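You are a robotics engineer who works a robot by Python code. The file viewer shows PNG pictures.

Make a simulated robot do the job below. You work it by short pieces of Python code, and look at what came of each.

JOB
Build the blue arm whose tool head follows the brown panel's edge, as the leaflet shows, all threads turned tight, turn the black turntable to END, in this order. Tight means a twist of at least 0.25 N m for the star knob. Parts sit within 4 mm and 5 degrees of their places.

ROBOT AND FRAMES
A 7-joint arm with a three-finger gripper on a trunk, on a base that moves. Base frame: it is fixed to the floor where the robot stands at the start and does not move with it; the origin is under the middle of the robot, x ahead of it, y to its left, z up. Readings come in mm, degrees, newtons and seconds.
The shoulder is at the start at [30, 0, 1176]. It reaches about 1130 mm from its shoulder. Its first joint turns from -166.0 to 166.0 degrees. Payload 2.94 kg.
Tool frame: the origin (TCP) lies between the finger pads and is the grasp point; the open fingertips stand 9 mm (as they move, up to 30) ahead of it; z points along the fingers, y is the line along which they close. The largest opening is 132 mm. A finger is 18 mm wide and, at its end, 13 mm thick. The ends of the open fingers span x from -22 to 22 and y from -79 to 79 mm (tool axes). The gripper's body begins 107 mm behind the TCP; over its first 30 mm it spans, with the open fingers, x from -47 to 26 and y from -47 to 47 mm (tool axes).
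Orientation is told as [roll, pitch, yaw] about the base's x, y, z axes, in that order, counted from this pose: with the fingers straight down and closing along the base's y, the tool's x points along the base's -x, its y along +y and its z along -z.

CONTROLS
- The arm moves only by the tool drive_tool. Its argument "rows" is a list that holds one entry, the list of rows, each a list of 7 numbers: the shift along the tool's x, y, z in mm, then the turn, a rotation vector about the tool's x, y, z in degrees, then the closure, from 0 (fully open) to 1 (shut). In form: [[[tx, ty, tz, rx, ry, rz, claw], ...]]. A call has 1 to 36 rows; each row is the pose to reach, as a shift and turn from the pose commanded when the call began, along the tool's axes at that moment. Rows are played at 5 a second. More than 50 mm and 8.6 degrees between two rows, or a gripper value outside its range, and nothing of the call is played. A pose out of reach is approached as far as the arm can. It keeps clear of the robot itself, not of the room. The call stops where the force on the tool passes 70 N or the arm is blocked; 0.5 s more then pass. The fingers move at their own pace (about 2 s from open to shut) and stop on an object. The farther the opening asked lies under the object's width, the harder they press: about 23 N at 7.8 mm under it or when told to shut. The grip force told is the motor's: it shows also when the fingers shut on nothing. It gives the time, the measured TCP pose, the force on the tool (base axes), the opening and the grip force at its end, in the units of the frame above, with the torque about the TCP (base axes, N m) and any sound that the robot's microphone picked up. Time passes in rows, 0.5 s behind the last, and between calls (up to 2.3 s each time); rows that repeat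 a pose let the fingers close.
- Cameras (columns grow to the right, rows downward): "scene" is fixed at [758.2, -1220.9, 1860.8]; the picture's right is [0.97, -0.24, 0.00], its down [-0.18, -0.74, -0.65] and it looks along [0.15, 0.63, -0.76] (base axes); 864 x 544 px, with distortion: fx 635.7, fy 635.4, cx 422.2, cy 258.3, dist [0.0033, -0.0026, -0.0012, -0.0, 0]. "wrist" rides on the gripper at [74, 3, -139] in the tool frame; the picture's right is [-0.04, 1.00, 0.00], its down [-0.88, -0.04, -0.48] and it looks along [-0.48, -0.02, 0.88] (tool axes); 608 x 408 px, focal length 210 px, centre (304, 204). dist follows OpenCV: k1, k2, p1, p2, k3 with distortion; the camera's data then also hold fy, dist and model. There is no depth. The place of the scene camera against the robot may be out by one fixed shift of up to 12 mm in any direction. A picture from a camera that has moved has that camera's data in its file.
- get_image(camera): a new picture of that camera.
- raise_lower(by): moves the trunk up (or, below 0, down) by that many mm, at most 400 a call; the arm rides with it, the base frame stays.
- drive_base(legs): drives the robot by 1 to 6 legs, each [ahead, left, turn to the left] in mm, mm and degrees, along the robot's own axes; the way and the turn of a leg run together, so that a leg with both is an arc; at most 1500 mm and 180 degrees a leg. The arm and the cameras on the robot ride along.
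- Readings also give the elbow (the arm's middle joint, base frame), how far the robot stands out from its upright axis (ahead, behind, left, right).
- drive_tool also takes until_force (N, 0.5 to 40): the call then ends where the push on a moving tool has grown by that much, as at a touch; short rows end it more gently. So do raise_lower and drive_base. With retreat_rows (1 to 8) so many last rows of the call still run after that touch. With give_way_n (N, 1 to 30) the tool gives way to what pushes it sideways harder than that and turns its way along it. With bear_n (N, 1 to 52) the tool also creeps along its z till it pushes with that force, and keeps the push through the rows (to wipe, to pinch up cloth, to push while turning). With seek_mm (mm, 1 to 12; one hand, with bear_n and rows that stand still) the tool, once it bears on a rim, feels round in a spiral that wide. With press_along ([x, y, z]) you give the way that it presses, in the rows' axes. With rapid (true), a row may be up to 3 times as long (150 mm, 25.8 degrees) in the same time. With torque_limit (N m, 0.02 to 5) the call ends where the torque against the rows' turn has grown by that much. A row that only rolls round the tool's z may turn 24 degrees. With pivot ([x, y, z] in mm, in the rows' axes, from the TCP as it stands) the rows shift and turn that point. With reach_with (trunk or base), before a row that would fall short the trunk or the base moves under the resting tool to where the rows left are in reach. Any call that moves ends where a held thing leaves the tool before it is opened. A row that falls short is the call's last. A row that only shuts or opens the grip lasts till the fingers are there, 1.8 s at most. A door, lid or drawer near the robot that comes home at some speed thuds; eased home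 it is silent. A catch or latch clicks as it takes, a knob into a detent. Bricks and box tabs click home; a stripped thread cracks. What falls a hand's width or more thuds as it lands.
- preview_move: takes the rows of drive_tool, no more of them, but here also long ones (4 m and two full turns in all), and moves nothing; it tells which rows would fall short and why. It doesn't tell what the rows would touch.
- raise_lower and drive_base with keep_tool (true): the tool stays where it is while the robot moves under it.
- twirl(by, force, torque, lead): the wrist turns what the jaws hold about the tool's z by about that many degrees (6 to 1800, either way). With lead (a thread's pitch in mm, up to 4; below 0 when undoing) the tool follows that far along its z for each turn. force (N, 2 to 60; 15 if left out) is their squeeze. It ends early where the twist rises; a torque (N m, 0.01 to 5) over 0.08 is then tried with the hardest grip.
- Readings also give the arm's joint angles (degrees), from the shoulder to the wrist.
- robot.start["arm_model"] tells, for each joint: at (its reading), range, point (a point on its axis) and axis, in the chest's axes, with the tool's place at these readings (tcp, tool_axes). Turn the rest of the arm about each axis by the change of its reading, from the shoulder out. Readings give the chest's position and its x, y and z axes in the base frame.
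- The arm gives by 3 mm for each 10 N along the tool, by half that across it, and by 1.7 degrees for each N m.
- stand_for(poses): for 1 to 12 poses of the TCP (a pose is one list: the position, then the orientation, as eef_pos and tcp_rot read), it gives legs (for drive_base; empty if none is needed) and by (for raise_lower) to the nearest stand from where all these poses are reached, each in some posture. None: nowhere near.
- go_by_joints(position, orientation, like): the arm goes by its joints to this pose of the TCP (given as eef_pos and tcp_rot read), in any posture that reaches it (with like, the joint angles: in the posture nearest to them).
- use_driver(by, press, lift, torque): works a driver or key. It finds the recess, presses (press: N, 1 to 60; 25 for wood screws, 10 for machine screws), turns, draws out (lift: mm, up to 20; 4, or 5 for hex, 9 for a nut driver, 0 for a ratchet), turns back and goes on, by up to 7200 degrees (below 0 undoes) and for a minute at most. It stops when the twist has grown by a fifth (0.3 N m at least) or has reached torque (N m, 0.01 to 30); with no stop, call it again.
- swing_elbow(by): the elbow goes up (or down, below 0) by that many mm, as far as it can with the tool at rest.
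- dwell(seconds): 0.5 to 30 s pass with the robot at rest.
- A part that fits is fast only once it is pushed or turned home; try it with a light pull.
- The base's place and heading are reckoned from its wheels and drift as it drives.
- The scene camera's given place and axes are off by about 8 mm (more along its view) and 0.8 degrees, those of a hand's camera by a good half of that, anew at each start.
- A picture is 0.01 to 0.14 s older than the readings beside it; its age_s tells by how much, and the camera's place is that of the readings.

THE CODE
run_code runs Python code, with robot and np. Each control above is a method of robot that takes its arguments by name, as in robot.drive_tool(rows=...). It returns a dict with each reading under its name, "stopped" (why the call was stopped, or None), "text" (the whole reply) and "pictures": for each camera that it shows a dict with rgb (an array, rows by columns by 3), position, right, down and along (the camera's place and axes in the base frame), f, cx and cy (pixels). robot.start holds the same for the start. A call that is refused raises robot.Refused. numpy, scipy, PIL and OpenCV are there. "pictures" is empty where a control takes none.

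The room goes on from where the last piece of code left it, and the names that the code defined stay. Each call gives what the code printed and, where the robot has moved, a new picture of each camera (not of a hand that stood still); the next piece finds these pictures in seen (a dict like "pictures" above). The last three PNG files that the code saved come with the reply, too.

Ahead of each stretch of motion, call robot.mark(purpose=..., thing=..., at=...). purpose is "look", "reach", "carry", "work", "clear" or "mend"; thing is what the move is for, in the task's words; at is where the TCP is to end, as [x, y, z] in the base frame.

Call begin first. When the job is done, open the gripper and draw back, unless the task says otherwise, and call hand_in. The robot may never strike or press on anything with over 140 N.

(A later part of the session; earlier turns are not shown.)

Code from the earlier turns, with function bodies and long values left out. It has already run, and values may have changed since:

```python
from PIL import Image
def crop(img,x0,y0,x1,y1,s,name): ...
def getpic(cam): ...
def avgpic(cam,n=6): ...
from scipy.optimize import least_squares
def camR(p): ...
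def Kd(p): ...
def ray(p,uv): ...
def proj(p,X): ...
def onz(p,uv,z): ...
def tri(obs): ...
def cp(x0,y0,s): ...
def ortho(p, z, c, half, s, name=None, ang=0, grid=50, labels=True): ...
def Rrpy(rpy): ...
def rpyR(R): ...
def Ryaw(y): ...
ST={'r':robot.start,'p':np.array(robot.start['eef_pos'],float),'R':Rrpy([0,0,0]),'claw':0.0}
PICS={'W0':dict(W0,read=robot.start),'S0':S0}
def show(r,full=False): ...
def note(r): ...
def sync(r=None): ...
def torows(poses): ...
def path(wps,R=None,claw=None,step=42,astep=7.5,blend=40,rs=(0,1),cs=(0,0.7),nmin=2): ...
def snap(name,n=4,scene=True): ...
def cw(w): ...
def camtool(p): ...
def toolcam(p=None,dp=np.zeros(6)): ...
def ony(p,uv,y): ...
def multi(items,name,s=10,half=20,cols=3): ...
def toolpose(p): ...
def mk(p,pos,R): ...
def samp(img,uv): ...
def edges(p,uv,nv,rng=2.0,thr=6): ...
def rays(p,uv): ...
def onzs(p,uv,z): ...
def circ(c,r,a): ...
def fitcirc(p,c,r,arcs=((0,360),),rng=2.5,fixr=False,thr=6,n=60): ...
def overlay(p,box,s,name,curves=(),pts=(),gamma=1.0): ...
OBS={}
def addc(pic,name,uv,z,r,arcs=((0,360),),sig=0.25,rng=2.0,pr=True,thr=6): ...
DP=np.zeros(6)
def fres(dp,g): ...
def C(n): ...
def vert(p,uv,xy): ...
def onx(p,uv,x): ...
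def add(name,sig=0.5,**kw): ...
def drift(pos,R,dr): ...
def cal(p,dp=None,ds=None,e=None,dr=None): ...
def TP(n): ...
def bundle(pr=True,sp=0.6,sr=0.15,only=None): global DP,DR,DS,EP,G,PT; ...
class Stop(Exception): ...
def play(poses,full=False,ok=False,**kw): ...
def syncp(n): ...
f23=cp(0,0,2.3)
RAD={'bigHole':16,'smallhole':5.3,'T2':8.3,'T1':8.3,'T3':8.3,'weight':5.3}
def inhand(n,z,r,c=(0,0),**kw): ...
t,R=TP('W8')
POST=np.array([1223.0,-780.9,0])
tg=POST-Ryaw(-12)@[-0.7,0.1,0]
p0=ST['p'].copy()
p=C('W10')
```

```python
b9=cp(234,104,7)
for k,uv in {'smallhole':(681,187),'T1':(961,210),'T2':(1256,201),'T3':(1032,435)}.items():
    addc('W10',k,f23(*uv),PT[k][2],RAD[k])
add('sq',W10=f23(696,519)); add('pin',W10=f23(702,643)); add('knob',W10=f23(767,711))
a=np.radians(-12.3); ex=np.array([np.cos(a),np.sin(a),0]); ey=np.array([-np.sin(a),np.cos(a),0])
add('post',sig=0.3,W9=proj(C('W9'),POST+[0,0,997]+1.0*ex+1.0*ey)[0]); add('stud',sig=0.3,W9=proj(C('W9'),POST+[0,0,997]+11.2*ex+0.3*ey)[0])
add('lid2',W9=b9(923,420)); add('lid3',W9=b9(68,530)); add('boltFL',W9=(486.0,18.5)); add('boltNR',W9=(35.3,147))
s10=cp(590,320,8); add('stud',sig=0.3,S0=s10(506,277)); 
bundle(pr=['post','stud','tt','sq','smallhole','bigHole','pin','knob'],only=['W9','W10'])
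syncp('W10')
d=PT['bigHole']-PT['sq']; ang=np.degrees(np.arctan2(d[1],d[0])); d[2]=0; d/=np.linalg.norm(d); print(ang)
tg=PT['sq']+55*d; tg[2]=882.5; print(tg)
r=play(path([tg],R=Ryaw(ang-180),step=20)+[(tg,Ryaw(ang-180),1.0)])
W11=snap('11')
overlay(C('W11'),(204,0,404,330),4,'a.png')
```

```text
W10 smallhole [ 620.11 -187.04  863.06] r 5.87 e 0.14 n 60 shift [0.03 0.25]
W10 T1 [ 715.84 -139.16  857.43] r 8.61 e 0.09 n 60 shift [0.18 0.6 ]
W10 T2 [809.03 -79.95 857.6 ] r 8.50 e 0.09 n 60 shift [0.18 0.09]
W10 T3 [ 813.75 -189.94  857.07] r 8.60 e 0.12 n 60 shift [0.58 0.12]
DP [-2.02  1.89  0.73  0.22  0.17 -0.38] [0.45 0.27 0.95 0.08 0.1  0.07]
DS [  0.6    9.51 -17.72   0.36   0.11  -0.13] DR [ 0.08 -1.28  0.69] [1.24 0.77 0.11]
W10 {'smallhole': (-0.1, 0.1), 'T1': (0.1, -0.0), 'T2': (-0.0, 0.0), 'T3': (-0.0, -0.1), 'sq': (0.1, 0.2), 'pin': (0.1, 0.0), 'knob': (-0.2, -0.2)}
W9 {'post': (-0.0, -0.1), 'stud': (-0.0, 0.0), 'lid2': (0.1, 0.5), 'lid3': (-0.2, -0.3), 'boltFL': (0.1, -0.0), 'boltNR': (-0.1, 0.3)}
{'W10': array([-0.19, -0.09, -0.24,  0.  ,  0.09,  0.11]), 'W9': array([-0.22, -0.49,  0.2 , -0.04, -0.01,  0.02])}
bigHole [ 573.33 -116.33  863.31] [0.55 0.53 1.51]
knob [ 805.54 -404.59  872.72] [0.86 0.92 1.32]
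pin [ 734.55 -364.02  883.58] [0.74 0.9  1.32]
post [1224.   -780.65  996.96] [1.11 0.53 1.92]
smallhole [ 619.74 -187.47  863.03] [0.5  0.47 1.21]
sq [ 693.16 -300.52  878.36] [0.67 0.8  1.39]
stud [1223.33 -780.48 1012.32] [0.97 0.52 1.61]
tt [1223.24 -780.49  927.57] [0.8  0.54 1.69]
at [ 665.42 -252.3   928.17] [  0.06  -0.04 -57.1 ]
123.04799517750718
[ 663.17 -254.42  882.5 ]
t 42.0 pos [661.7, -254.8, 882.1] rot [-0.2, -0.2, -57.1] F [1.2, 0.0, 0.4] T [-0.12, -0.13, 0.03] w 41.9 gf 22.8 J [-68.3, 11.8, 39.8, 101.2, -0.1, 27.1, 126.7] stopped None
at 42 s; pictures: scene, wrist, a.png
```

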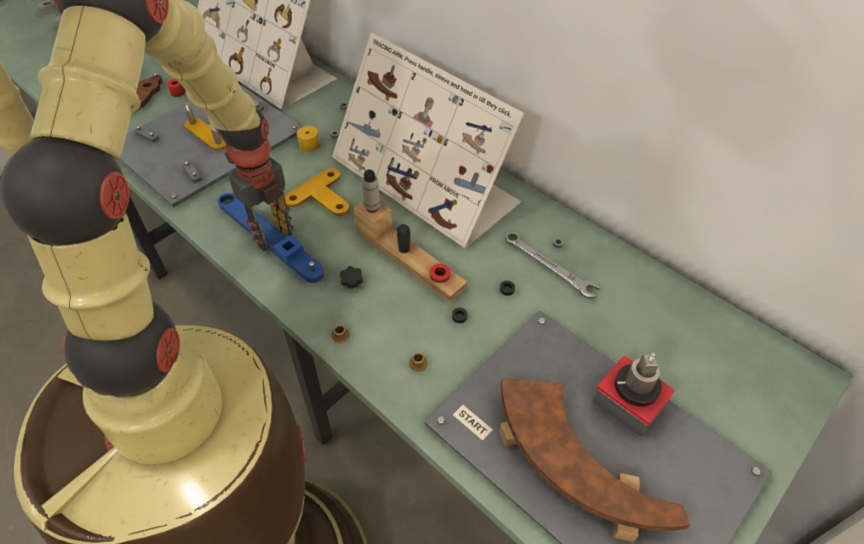

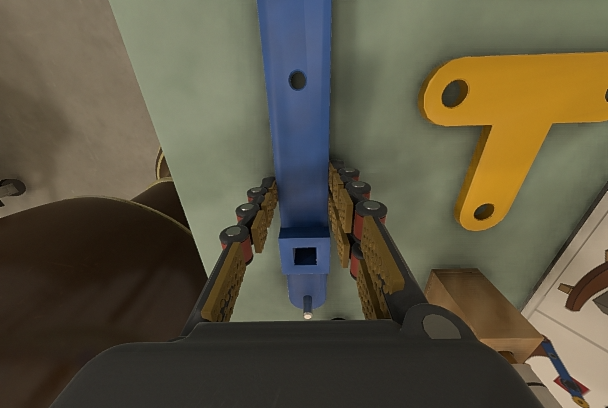

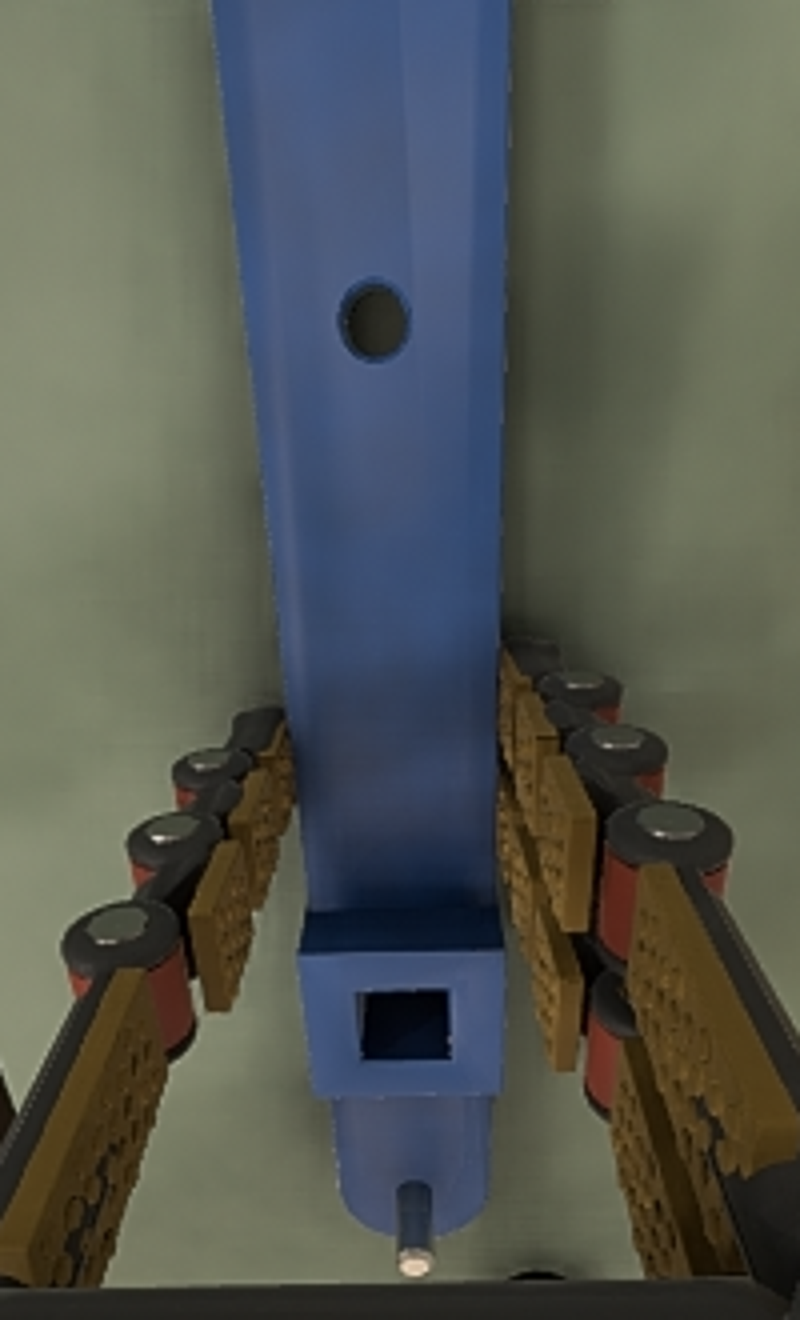

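```python
def fitrect(p,c,ang,hx,hy,sides=(0,1,2,3),rng=2.0,free=True):
    c=np.array(c,float)
    for rg in (rng,1.2,0.8):
        Es=[]
        for sd in sides:
            a=np.radians(ang+90*sd); n=np.array([np.cos(a),np.sin(a),0]); t=np.array([-n[1],n[0],0]); h,l=(hx,hy) if sd%2==0 else (hy,hx)
            X=c+h*n+np.linspace(-0.75*l,0.75*l,15)[:,None]*t
            uv=proj(p,X); tt=proj(p,X+0.1*t)-uv; nv=np.c_[tt[:,1],-tt[:,0]]; nv/=np.linalg.norm(nv,axis=1)[:,None]
            E=edges(p,uv,nv,rg,4)
            if len(E): Es.append((sd,onzs(p,E,c[2])))
        def f(x):
            o=[]
            for sd,X in Es:
                a=np.radians(x[2]+90*sd); o.append((X[:,:2]-x[:2])@[np.cos(a),np.sin(a)]-(x[3] if sd%2==0 else x[4]))
            return np.r_[np.concatenate(o),(x[3:]-[hx,hy])*(0.01 if free else 10)]
        s=least_squares(f,[c[0],c[1],ang,hx,hy],loss='soft_l1',f_scale=0.2); c[:2]=s.x[:2]; ang,hx,hy=s.x[2:]
    return c,round(ang,2),round(hx,2),round(hy,2),round(np.median(np.abs(s.fun)),2)
def armhand(n):
    T=toolcam(PICS[n],DP)
    print('hole',fitrect(T,[-55.5,0,4],0,10.4,10.4)); print('hub',fitrect(T,[-55.5,0,4],0,21,21,sides=(0,1,3)))
    print('small',inhand(n,19,5.8,c=(79.5,0))); 
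armhand('W11'); t,R=TP('W11'); print(R.T@(PT['sq']-t),R.T@(PT['smallhole']-t))
POST=np.array([1223.4,-780.5,0]); YP=-12.3
tg=POST-Ryaw(YP)@[-55.5,0,0]
robot.mark(purpose='carry',thing='blue arm',at=[float(tg[0]),float(tg[1]),1002])
r=play(path([[663,-254.5,960],[800,-410,1020],[1090,-700,1075],tg+[0,0,1075],tg+[0,0,1058]],R=Ryaw(YP),blend=70,step=38,rs=(0.15,0.9)))
W12=snap('12'); armhand('W12'); print(TP('W12')[0],rpyR(TP('W12')[1]))
p=C('W12')
overlay(p,(0,0,608,408),2.3,'a.png',[],[proj(p,[PT[k] for k in ['boltFL','boltNR','boltFR','pOS','pIS','pOE','pIE','mark','post','stud','ring2','lid2','lid3']])])
crop(PICS['S12']['rgb'],500,260,740,440,5.5,'b.png')
```

```text
hole (array([-57.48,   0.15,   4.  ]), np.float64(0.31), np.float64(10.1), np.float64(9.68), np.float64(0.13))
hub (array([-99.22,  -1.09,   4.  ]), np.float64(5.58), np.float64(21.0), np.float64(21.61), np.float64(0.15))
small (array([77.9 , -0.57, 19.  ]), np.float64(5.687261438289637), np.float64(0.16731452490913368))
[-55.4   -0.12   4.43] [79.43 -0.21 19.57]
t 47.2 pos [1167.5, -771.6, 1056.4] rot [0.0, -0.1, -12.4] F [1.2, -0.6, -6.4] T [0.0, -0.03, -0.04] w 41.9 gf 22.7 J [7.3, 26.0, 20.8, 73.1, 0.1, 59.7, 6.2] stopped None
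hole (array([-57.45,  -0.33,   4.  ]), np.float64(-1.17), np.float64(10.03), np.float64(10.23), np.float64(0.1))
hub (array([-57.9 ,  -0.22,   4.  ]), np.float64(0.18), np.float64(21.0), np.float64(22.07), np.float64(0.16))
small (array([78.24, -0.45, 19.  ]), np.float64(5.881217846989576), np.float64(0.17533116157258544))
[1168.79 -770.8  1056.47] [  0.04   0.02 -12.29]
at 47 s; pictures: scene, wrist, a.png, b.png
```

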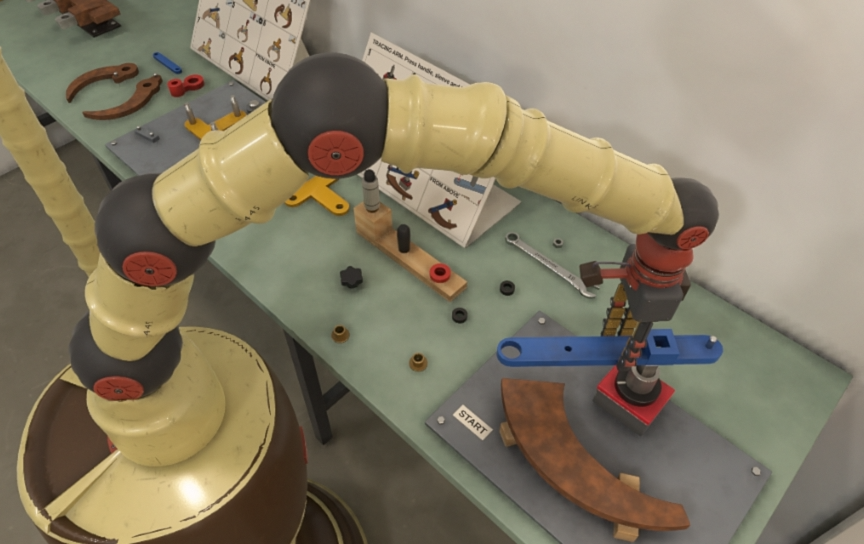

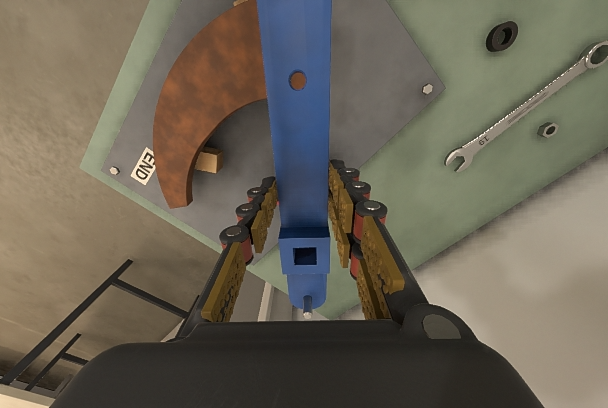

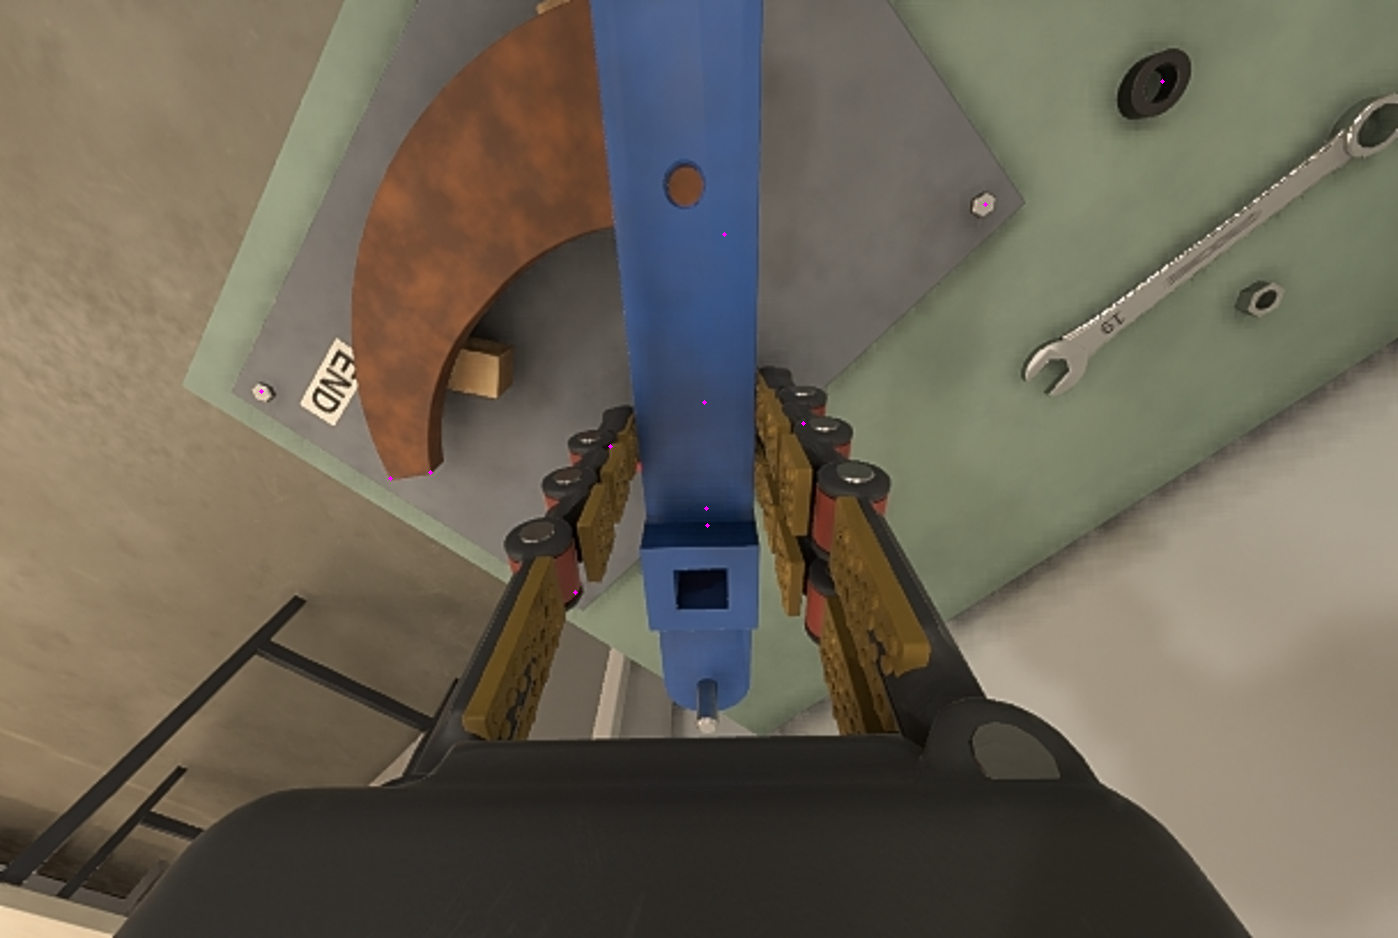

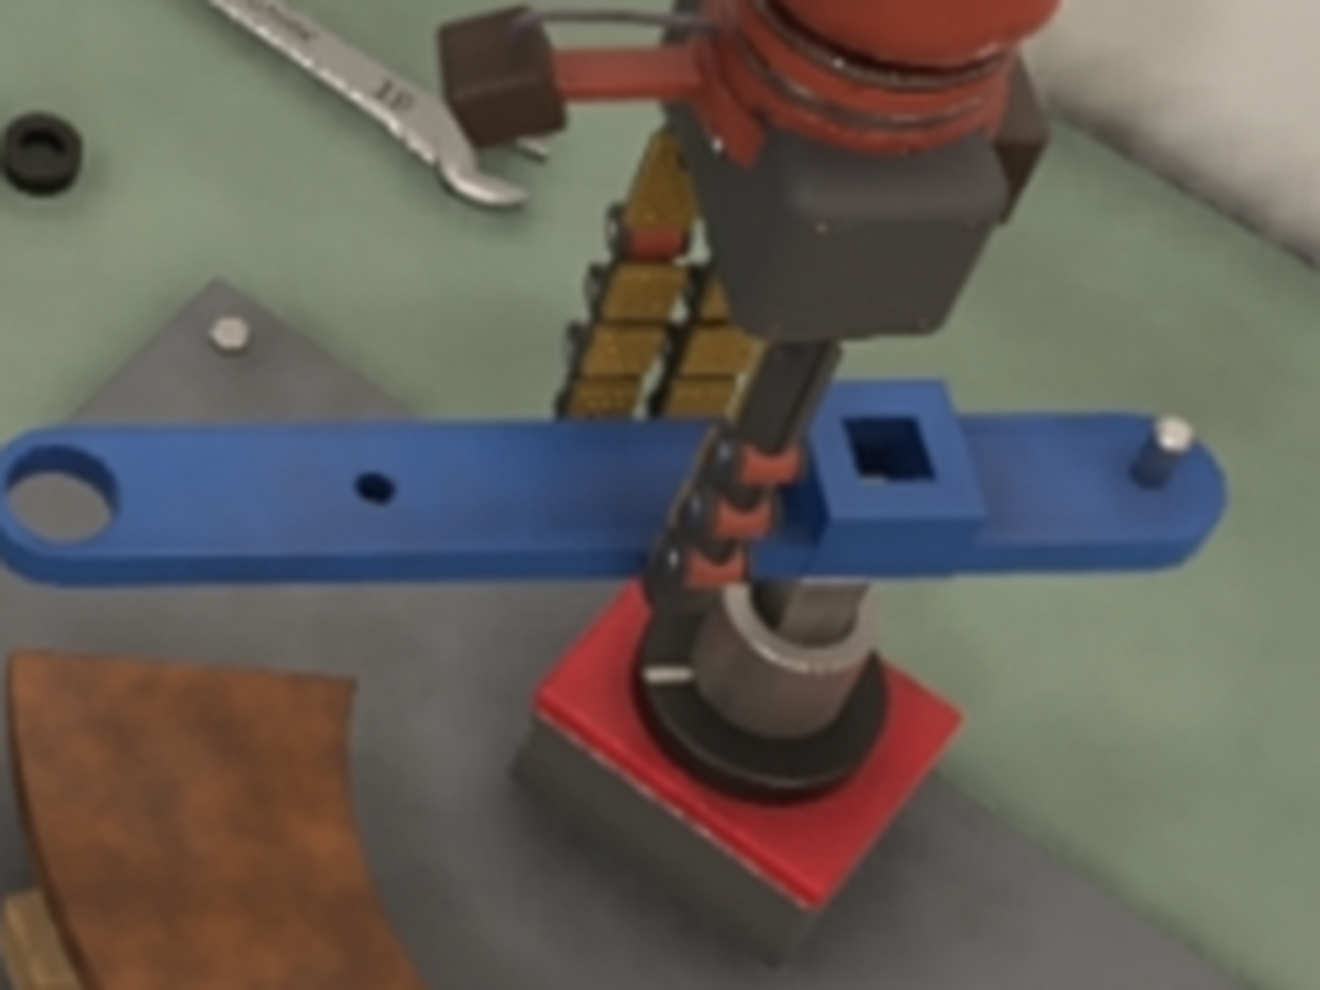

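```python
def blob(pic,name,rad=5,bright=True,sig=0.3):
    p=C(pic); uv=proj(p,PT[name])[0]; g=np.asarray(p['rgb'],float).mean(2)
    for it in range(2):
        yy,xx=np.mgrid[:g.shape[0],:g.shape[1]]; m=np.hypot(xx-uv[0],yy-uv[1])<rad+2
        ring=(np.hypot(xx-uv[0],yy-uv[1])<rad+5)&~m; bg=np.median(g[ring]); top=np.percentile(g[m],80)
        w=np.clip((g-bg)/(top-bg)-0.3,0,0.5)*m; uv=np.array([(w*xx).sum(),(w*yy).sum()])/w.sum()
    print(pic,name,uv,OBS.get((pic,name),(None,))[0]); OBS[(pic,name)]=(uv,sig)
for pic,rr in (('W4',4),('W8',5),('W9',9),('W12',5)):
    blob(pic,'boltFL',rr); blob(pic,'boltNR',rr)
add('pOE',W12=f23(391,480)); add('pIE',W12=f23(431,474)); add('plFL',W12=f23(1026,202))
s12=cp(500,260,5.5); T=toolcam(W12,DP)
add('hub12',sig=0.3,S12=s12(892,449),W12=proj(T,[-57.6,-0.25,4])[0]); add('sm12',sig=0.3,W12=proj(T,[78.2,-0.45,19])[0]); addc('S12','sm12',s12(375,488),1037,5.2)
add('pin12',S12=s12(1174,433),W12=f23(707,724))
bundle(pr=['post','stud','tt','hub12','sm12','pin12'],only=['W12'])
t,R=TP('W12'); print(t,rpyR(R),R.T@(PT['hub12']-t),R.T@(PT['sm12']-t),R.T@(PT['pin12']-t))
```

```text
W4 boltFL [408.72 135.96] [408.77 136.05]
W4 boltNR [117.99 137.85] [118.1 137.9]
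W8 boltFL [431.73  41.9 ] [431.67  42.54]
W8 boltNR [103.14 131.36] [102.98 131.24]
W9 boltFL [486.31  17.48] [486.   18.5]
W9 boltNR [ 35.56 147.21] [ 35.3 147. ]
W12 boltFL [427.54  88.55] None
W12 boltNR [113.14 170.42] None
S12 sm12 [1091.63 -754.38 1037.  ] r 4.88 e 0.16 n 60 shift [0.01 0.02]
DP [-2.    1.93  0.73  0.23  0.16 -0.37] [0.45 0.27 0.95 0.08 0.09 0.07]
DS [  0.85   9.21 -17.71   0.36   0.12  -0.13] DR [ 0.13 -1.3   0.69] [1.24 0.77 0.11]
W12 {'boltFL': (0.0, -0.1), 'boltNR': (0.1, -0.1), 'pOE': (-0.1, -0.2), 'pIE': (-0.2, -0.1), 'plFL': (-0.3, 0.2), 'hub12': (0.0, 0.0), 'sm12': (0.0, -0.0), 'pin12': (0.1, 0.1)}
{'W12': array([-0.35,  0.1 , -0.12,  0.04,  0.06, -0.04])}
hub12 [1224.97 -783.32 1051.91] [0.89 0.53 1.38]
pin12 [1296.96 -799.25 1057.5 ] [1.27 0.67 1.47]
post [1224.28 -780.7   996.83] [1.06 0.5  1.86]
sm12 [1091.88 -754.41 1036.77] [0.55 0.53 1.47]
stud [1223.6  -780.52 1012.19] [0.89 0.49 1.52]
tt [1223.42 -780.57  927.43] [0.76 0.5  1.64]
[1168.43 -770.7  1056.35] [  0.07   0.09 -12.33] [-57.94  -0.27   4.35] [78.24 -0.46 19.69] [-131.66   -0.45   -1.35]
at 47 s; pictures: none, as the robot has not moved
```

```python
syncp('W12')
POST=np.array([1223.6,-780.6,0])
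tg=POST-Ryaw(YP)@[-57.7,-0.27,0]
r=play(path([tg+[0,0,1043],tg+[0,0,996]],R=Ryaw(YP),step=4,blend=3,rs=(0,0.15)),ok=True,until_force=7)
W13=snap('13'); armhand('W13'); print(TP('W13')[0],rpyR(TP('W13')[1]))
overlay(C('W13'),(234,144,374,324),6,'a.png')
crop(PICS['S13']['rgb'],480,280,740,450,5,'b.png')
```

```text
at [1168.43 -770.7  1056.35] [  0.07   0.09 -12.33]
t 51.4 pos [1168.6, -768.9, 1004.8] rot [0.0, -0.2, -12.5] F [-0.6, -1.7, -1.3] T [-0.13, -0.12, -0.06] w 41.9 gf 22.3 J [6.9, 28.2, 23.2, 73.7, 0.0, 54.3, 6.8] stopped stopped in row 18: the force on the tool changed by as much as was asked; the commanded pose now lies on the row's line, as far along as the tool got
    stopped in row 18: the force on the tool changed by as much as was asked; the commanded pose now lies on the row's line, as far along as the tool got
hole (array([-55.72,   0.67,   4.  ]), np.float64(-1.62), np.float64(9.0), np.float64(9.28), np.float64(0.09))
hub (array([-57.91,  -0.24,   4.  ]), np.float64(0.12), np.float64(21.0), np.float64(22.1), np.float64(0.17))
small (array([77.87, -0.33, 19.  ]), np.float64(5.654485325144782), np.float64(0.17464487143978147))
[1168.87 -767.83 1003.49] [  0.05  -0.23 -12.63]
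at 51 s; pictures: scene, wrist, a.png, b.png
```

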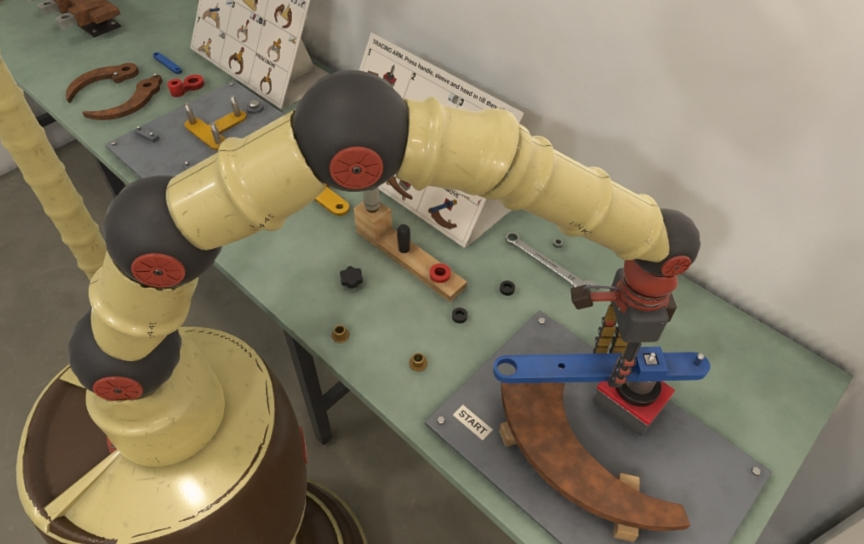

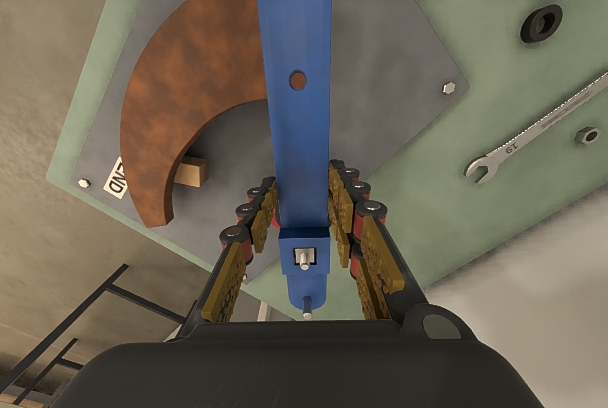

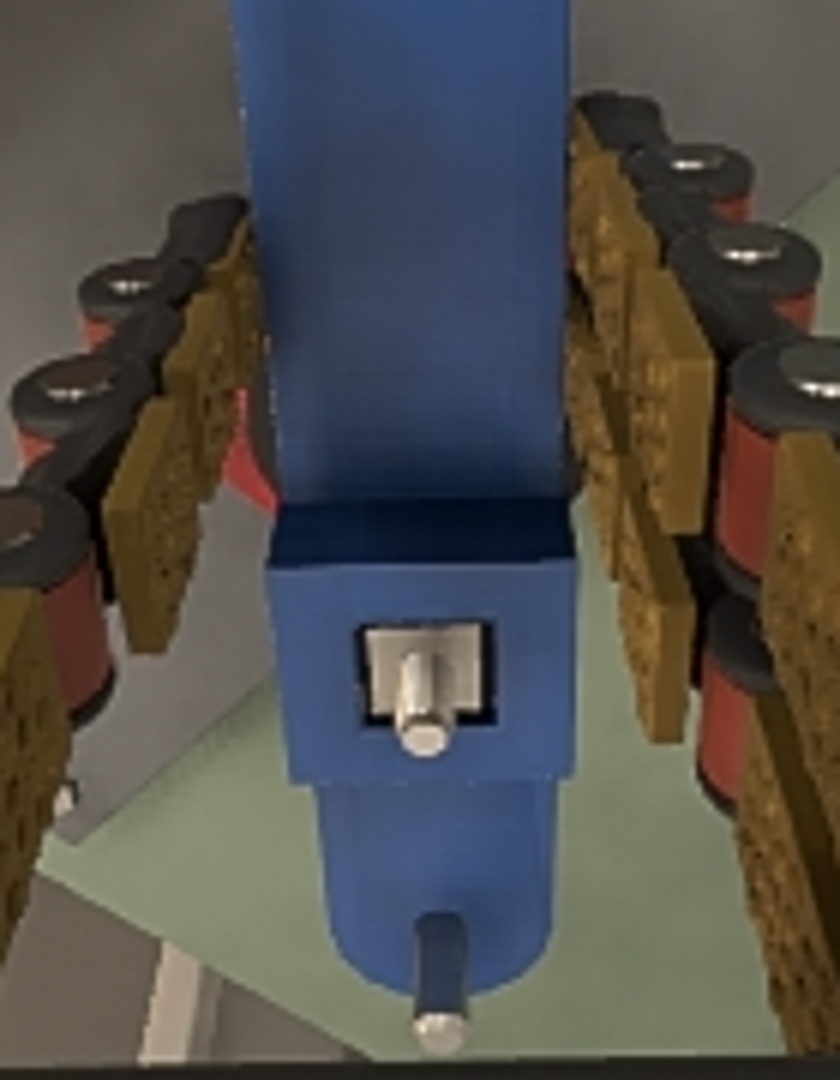

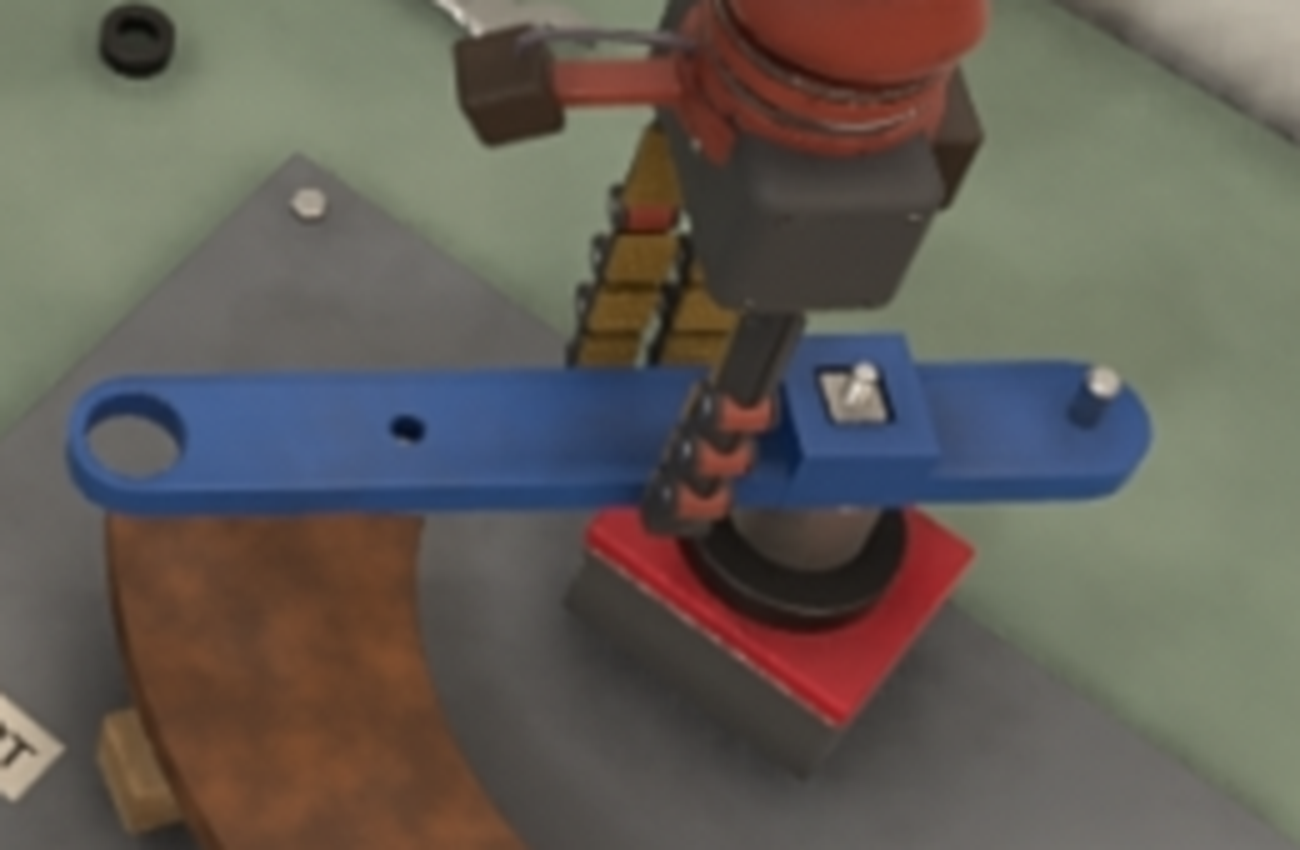

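```python
K=PT['knob']
Image.fromarray(np.vstack([np.hstack([ortho(C(n),K[2],K,35,7,None,ang=1e-6,grid=10) for n in row]) for row in (['W0','W1','W2'],['W3','W10','S0'])])).save('a.png')
```

```text
at 51 s; pictures: a.png
```

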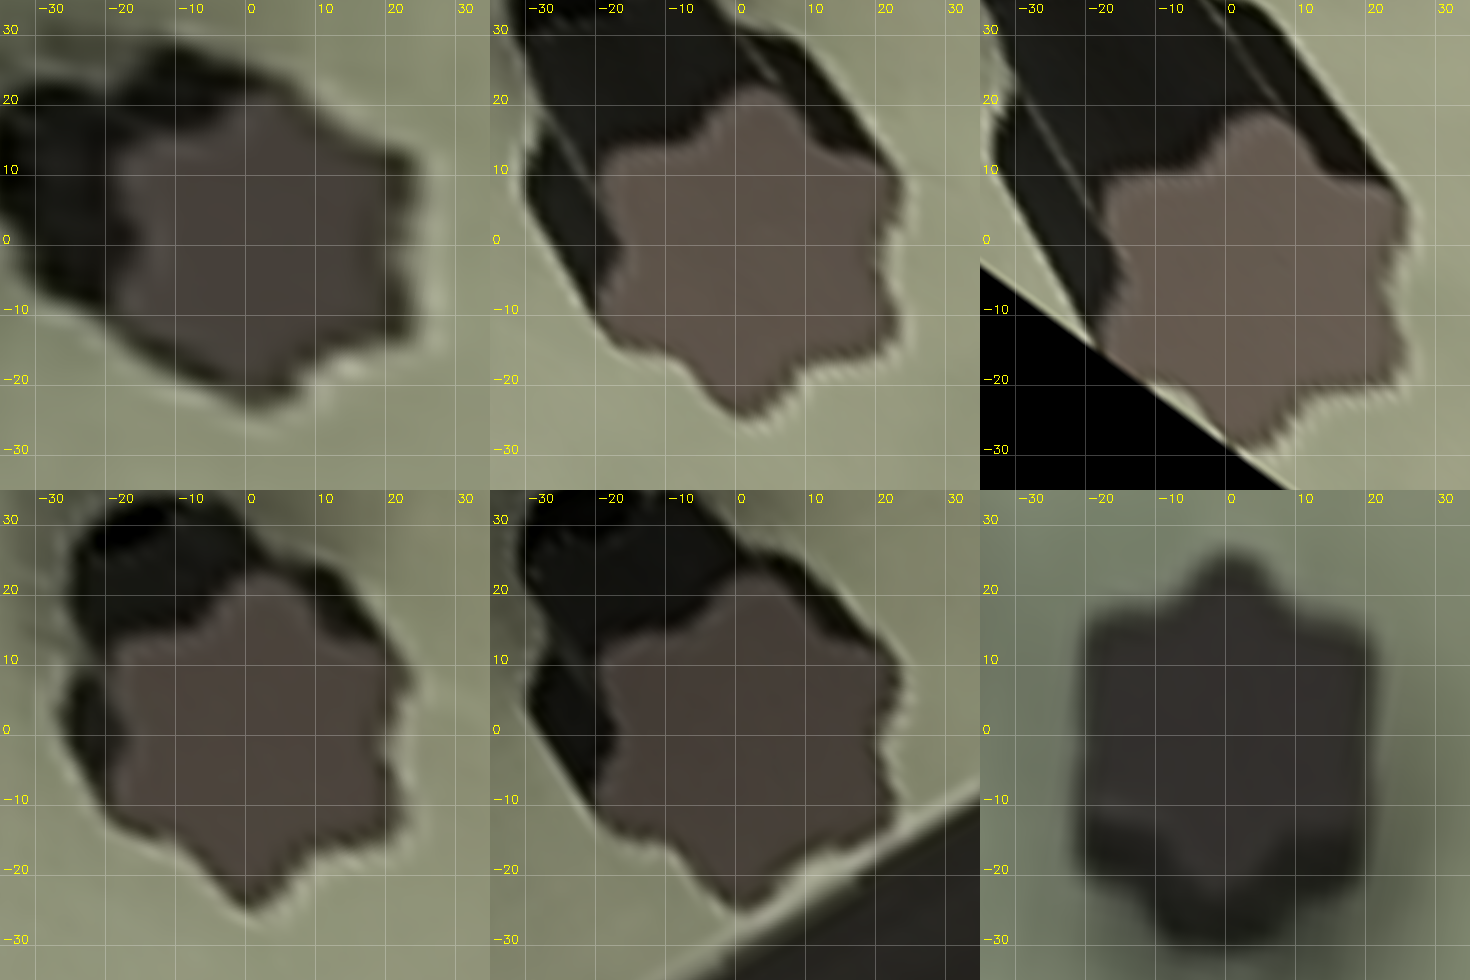

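```python
syncp('W13')
robot.mark(purpose='clear',thing='blue arm',at=[1169,-768,1060])
p0=ST['p'].copy()
r=play([(p0,ST['R'],cw(66))])
robot.mark(purpose='reach',thing='star knob',at=[806,-405,890])
r=play(path([[p0[0],p0[1],1075],[1000,-620,1060],[805.8,-404.8,1000],[805.8,-404.8,935]],R=Ryaw(87.5),blend=45,step=47,rs=(0.12,0.92),astep=8.3))
W14=snap('14')
p=C('W14'); print(TP('W14')[0],rpyR(TP('W14')[1]))
overlay(p,(0,0,608,408),2.3,'a.png',[],[proj(p,[PT[k] for k in ['T1','T2','T3','knob','br1','ring1','sleeve','handle','rk1','rk2']])])
ortho(p,874,K,35,14,'b.png',ang=1e-6,grid=10)
crop(PICS['S14']['rgb'],480,280,740,450,5,'c.png')
```

```text
at [1168.74 -768.36 1004.15] [  0.05  -0.23 -12.63]
t 53.2 pos [1166.8, -765.9, 1003.2] rot [-0.1, -0.1, -12.6] F [0.6, -1.2, 1.0] T [-0.02, -0.01, -0.01] w 65.3 gf 0.1 J [6.9, 28.2, 23.2, 73.7, -0.1, 54.5, 7.0] stopped None
    mean force: [-0.26, -0.53, -2.0]
t 57.2 pos [801.4, -406.2, 932.6] rot [0.2, 0.2, 87.9] F [-0.2, 0.3, 0.0] T [0.0, 0.01, 0.02] w 65.3 gf 0.1 J [-42.6, 1.0, 39.5, 109.9, 0.0, 29.5, -44.1] stopped None
[ 801.74 -408.24  932.02] [ 0.26  0.21 87.91]
at 57 s; pictures: scene, wrist, a.png, b.png, c.png
```

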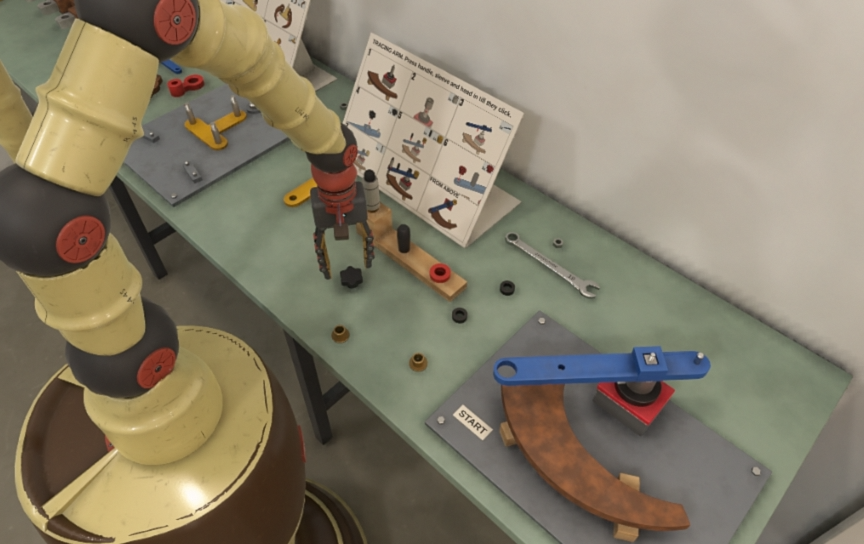

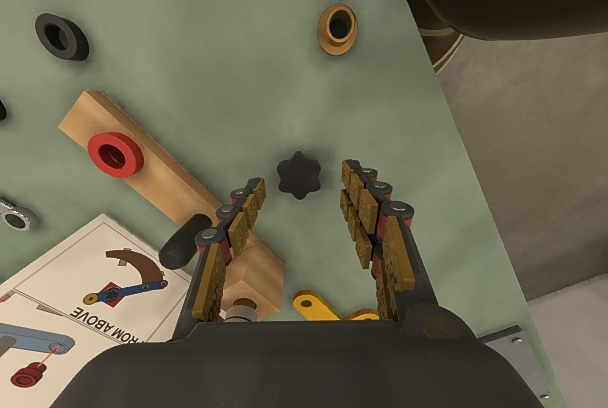

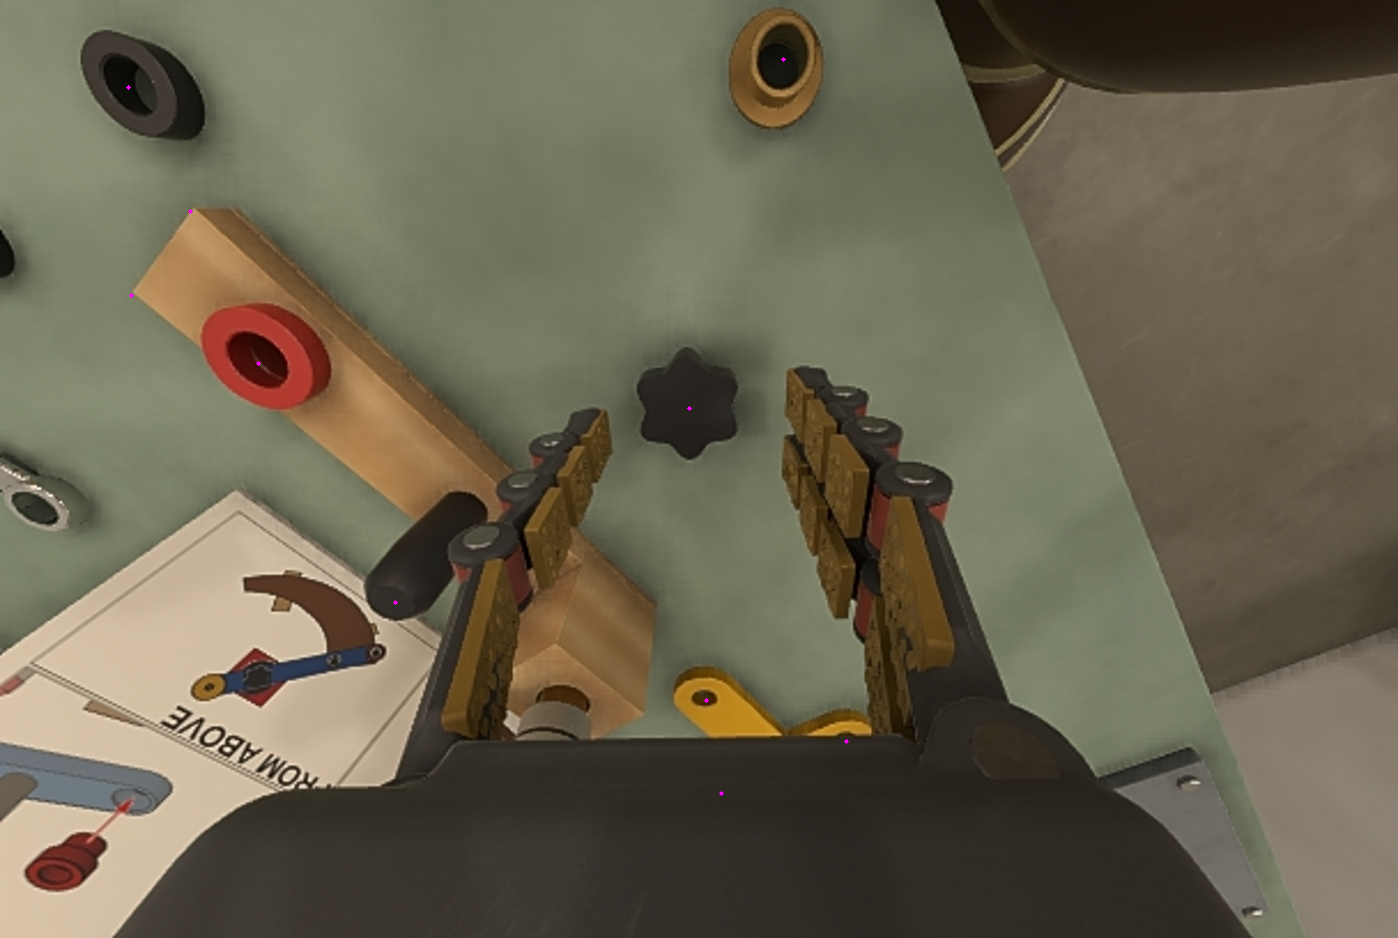

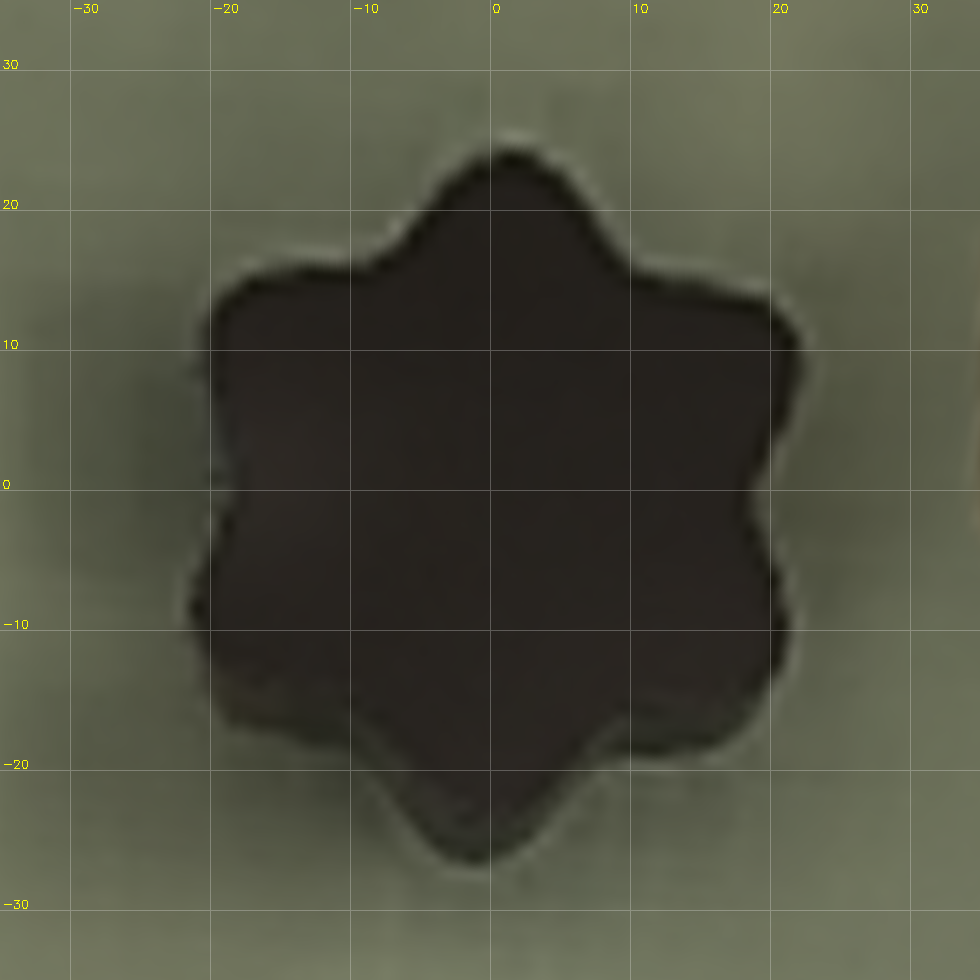

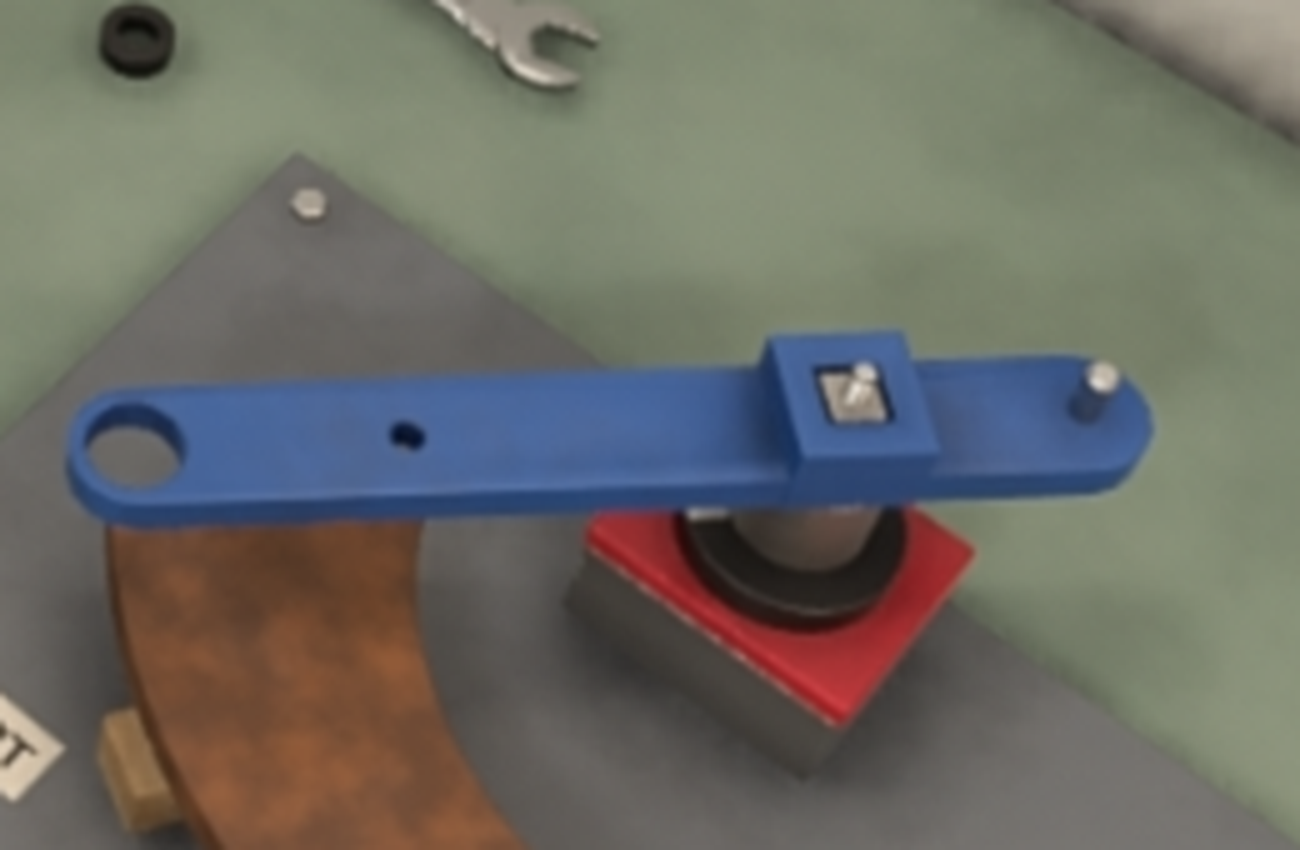

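```python
addc('W14','br1',f23(783,57),PT['br1'][2],7.2); addc('W14','sleeve',f23(257,359),PT['sleeve'][2],10.5); addc('W14','ring1',f23(129,85),PT['ring1'][2],8); addc('W14','T3',f23(704,698),PT['T3'][2],8.3)
add('rk1',W14=f23(192,209)); add('rk2',W14=f23(131,293)); add('handle',sig=0.8,W14=f23(394,602)); add('bolt',sig=0.6,W14=f23(1190,784))
add('knob',sig=0.3,W14=proj(C('W14'),[K[0]+0.1,K[1]+0.3,874])[0])
for n,d in (('W0',(1.3,0.2)),('W1',(1.2,-1.1)),('W2',(4.0,-5.3)),('W3',(1.1,-0.7)),('W10',(1.4,-0.9)),('S0',(-0.4,2.0))):
    OBS[(n,'knob')]=(proj(C(n),K+[d[0],d[1],0])[0],0.35)
bundle(pr=['post','stud','knob','sleeve','handle','head'],only=['W14'])
syncp('W14')
tg=PT['knob'].copy(); tg[2]=890.5
r=play(path([tg],R=Ryaw(87),step=20)+[(tg,Ryaw(87),1.0)])
W15=snap('15'); t,R=TP('W15'); print(t,rpyR(R))
overlay(C('W15'),(244,124,364,244),7,'a.png',gamma=0.6)
ortho(C('W15'),PT['knob'][2],t,35,12,'b.png',ang=rpyR(R)[2],grid=10)
```

```text
W14 br1 [ 764.98 -522.17  866.99] r 8.49 e 0.07 n 60 shift [-0.09  0.2 ]
W14 sleeve [ 976.33 -439.98  878.92] r 11.25 e 0.13 n 59 shift [0.58 0.72]
W14 ring1 [ 991.6  -532.98  858.12] r 8.28 e 0.10 n 57 shift [0.84 0.5 ]
W14 T3 [ 813.5  -192.23  857.03] r 8.40 e 0.16 n 60 shift [0.25 0.28]
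DP [-2.11  1.94  0.95  0.24  0.16 -0.37] [0.4  0.25 0.91 0.07 0.08 0.06]
DS [  1.22   9.44 -17.81   0.34   0.12  -0.13] DR [-0.   -1.28  0.68] [1.17 0.75 0.1 ]
W14 {'br1': (0.0, -0.0), 'sleeve': (-0.0, 0.0), 'ring1': (-0.0, -0.0), 'T3': (0.1, 0.1), 'rk1': (-0.1, 0.1), 'rk2': (0.0, 0.1), 'handle': (0.1, -0.2), 'bolt': (-0.2, 0.0), 'knob': (0.0, -0.0)}
{'W14': array([-0.15,  0.26,  0.41,  0.03, -0.06,  0.05])}
handle [ 923.26 -354.73  929.92] [1.01 0.99 1.44]
head [ 873.83 -279.88 1019.62] [1.38 1.26 1.54]
knob [ 805.59 -403.96  874.19] [0.44 0.46 1.06]
post [1224.48 -780.79  996.5 ] [1.03 0.49 1.82]
sleeve [ 977.08 -439.23  878.5 ] [0.84 0.52 1.32]
stud [1223.81 -780.6  1011.87] [0.86 0.48 1.48]
at [ 801.59 -407.98  932.43] [ 0.19  0.18 87.96]
t 60.0 pos [805.2, -402.2, 890.0] rot [-0.1, -0.2, 87.1] F [0.5, -0.4, 0.5] T [-0.01, 0.01, 0.02] w 41.8 gf 22.6 J [-42.5, 5.5, 42.1, 107.5, 0.3, 24.4, -43.7] stopped None
[ 806.22 -402.58  890.63] [ 0.08 -0.18 87.12]
at 60 s; pictures: scene, wrist, a.png, b.png
```

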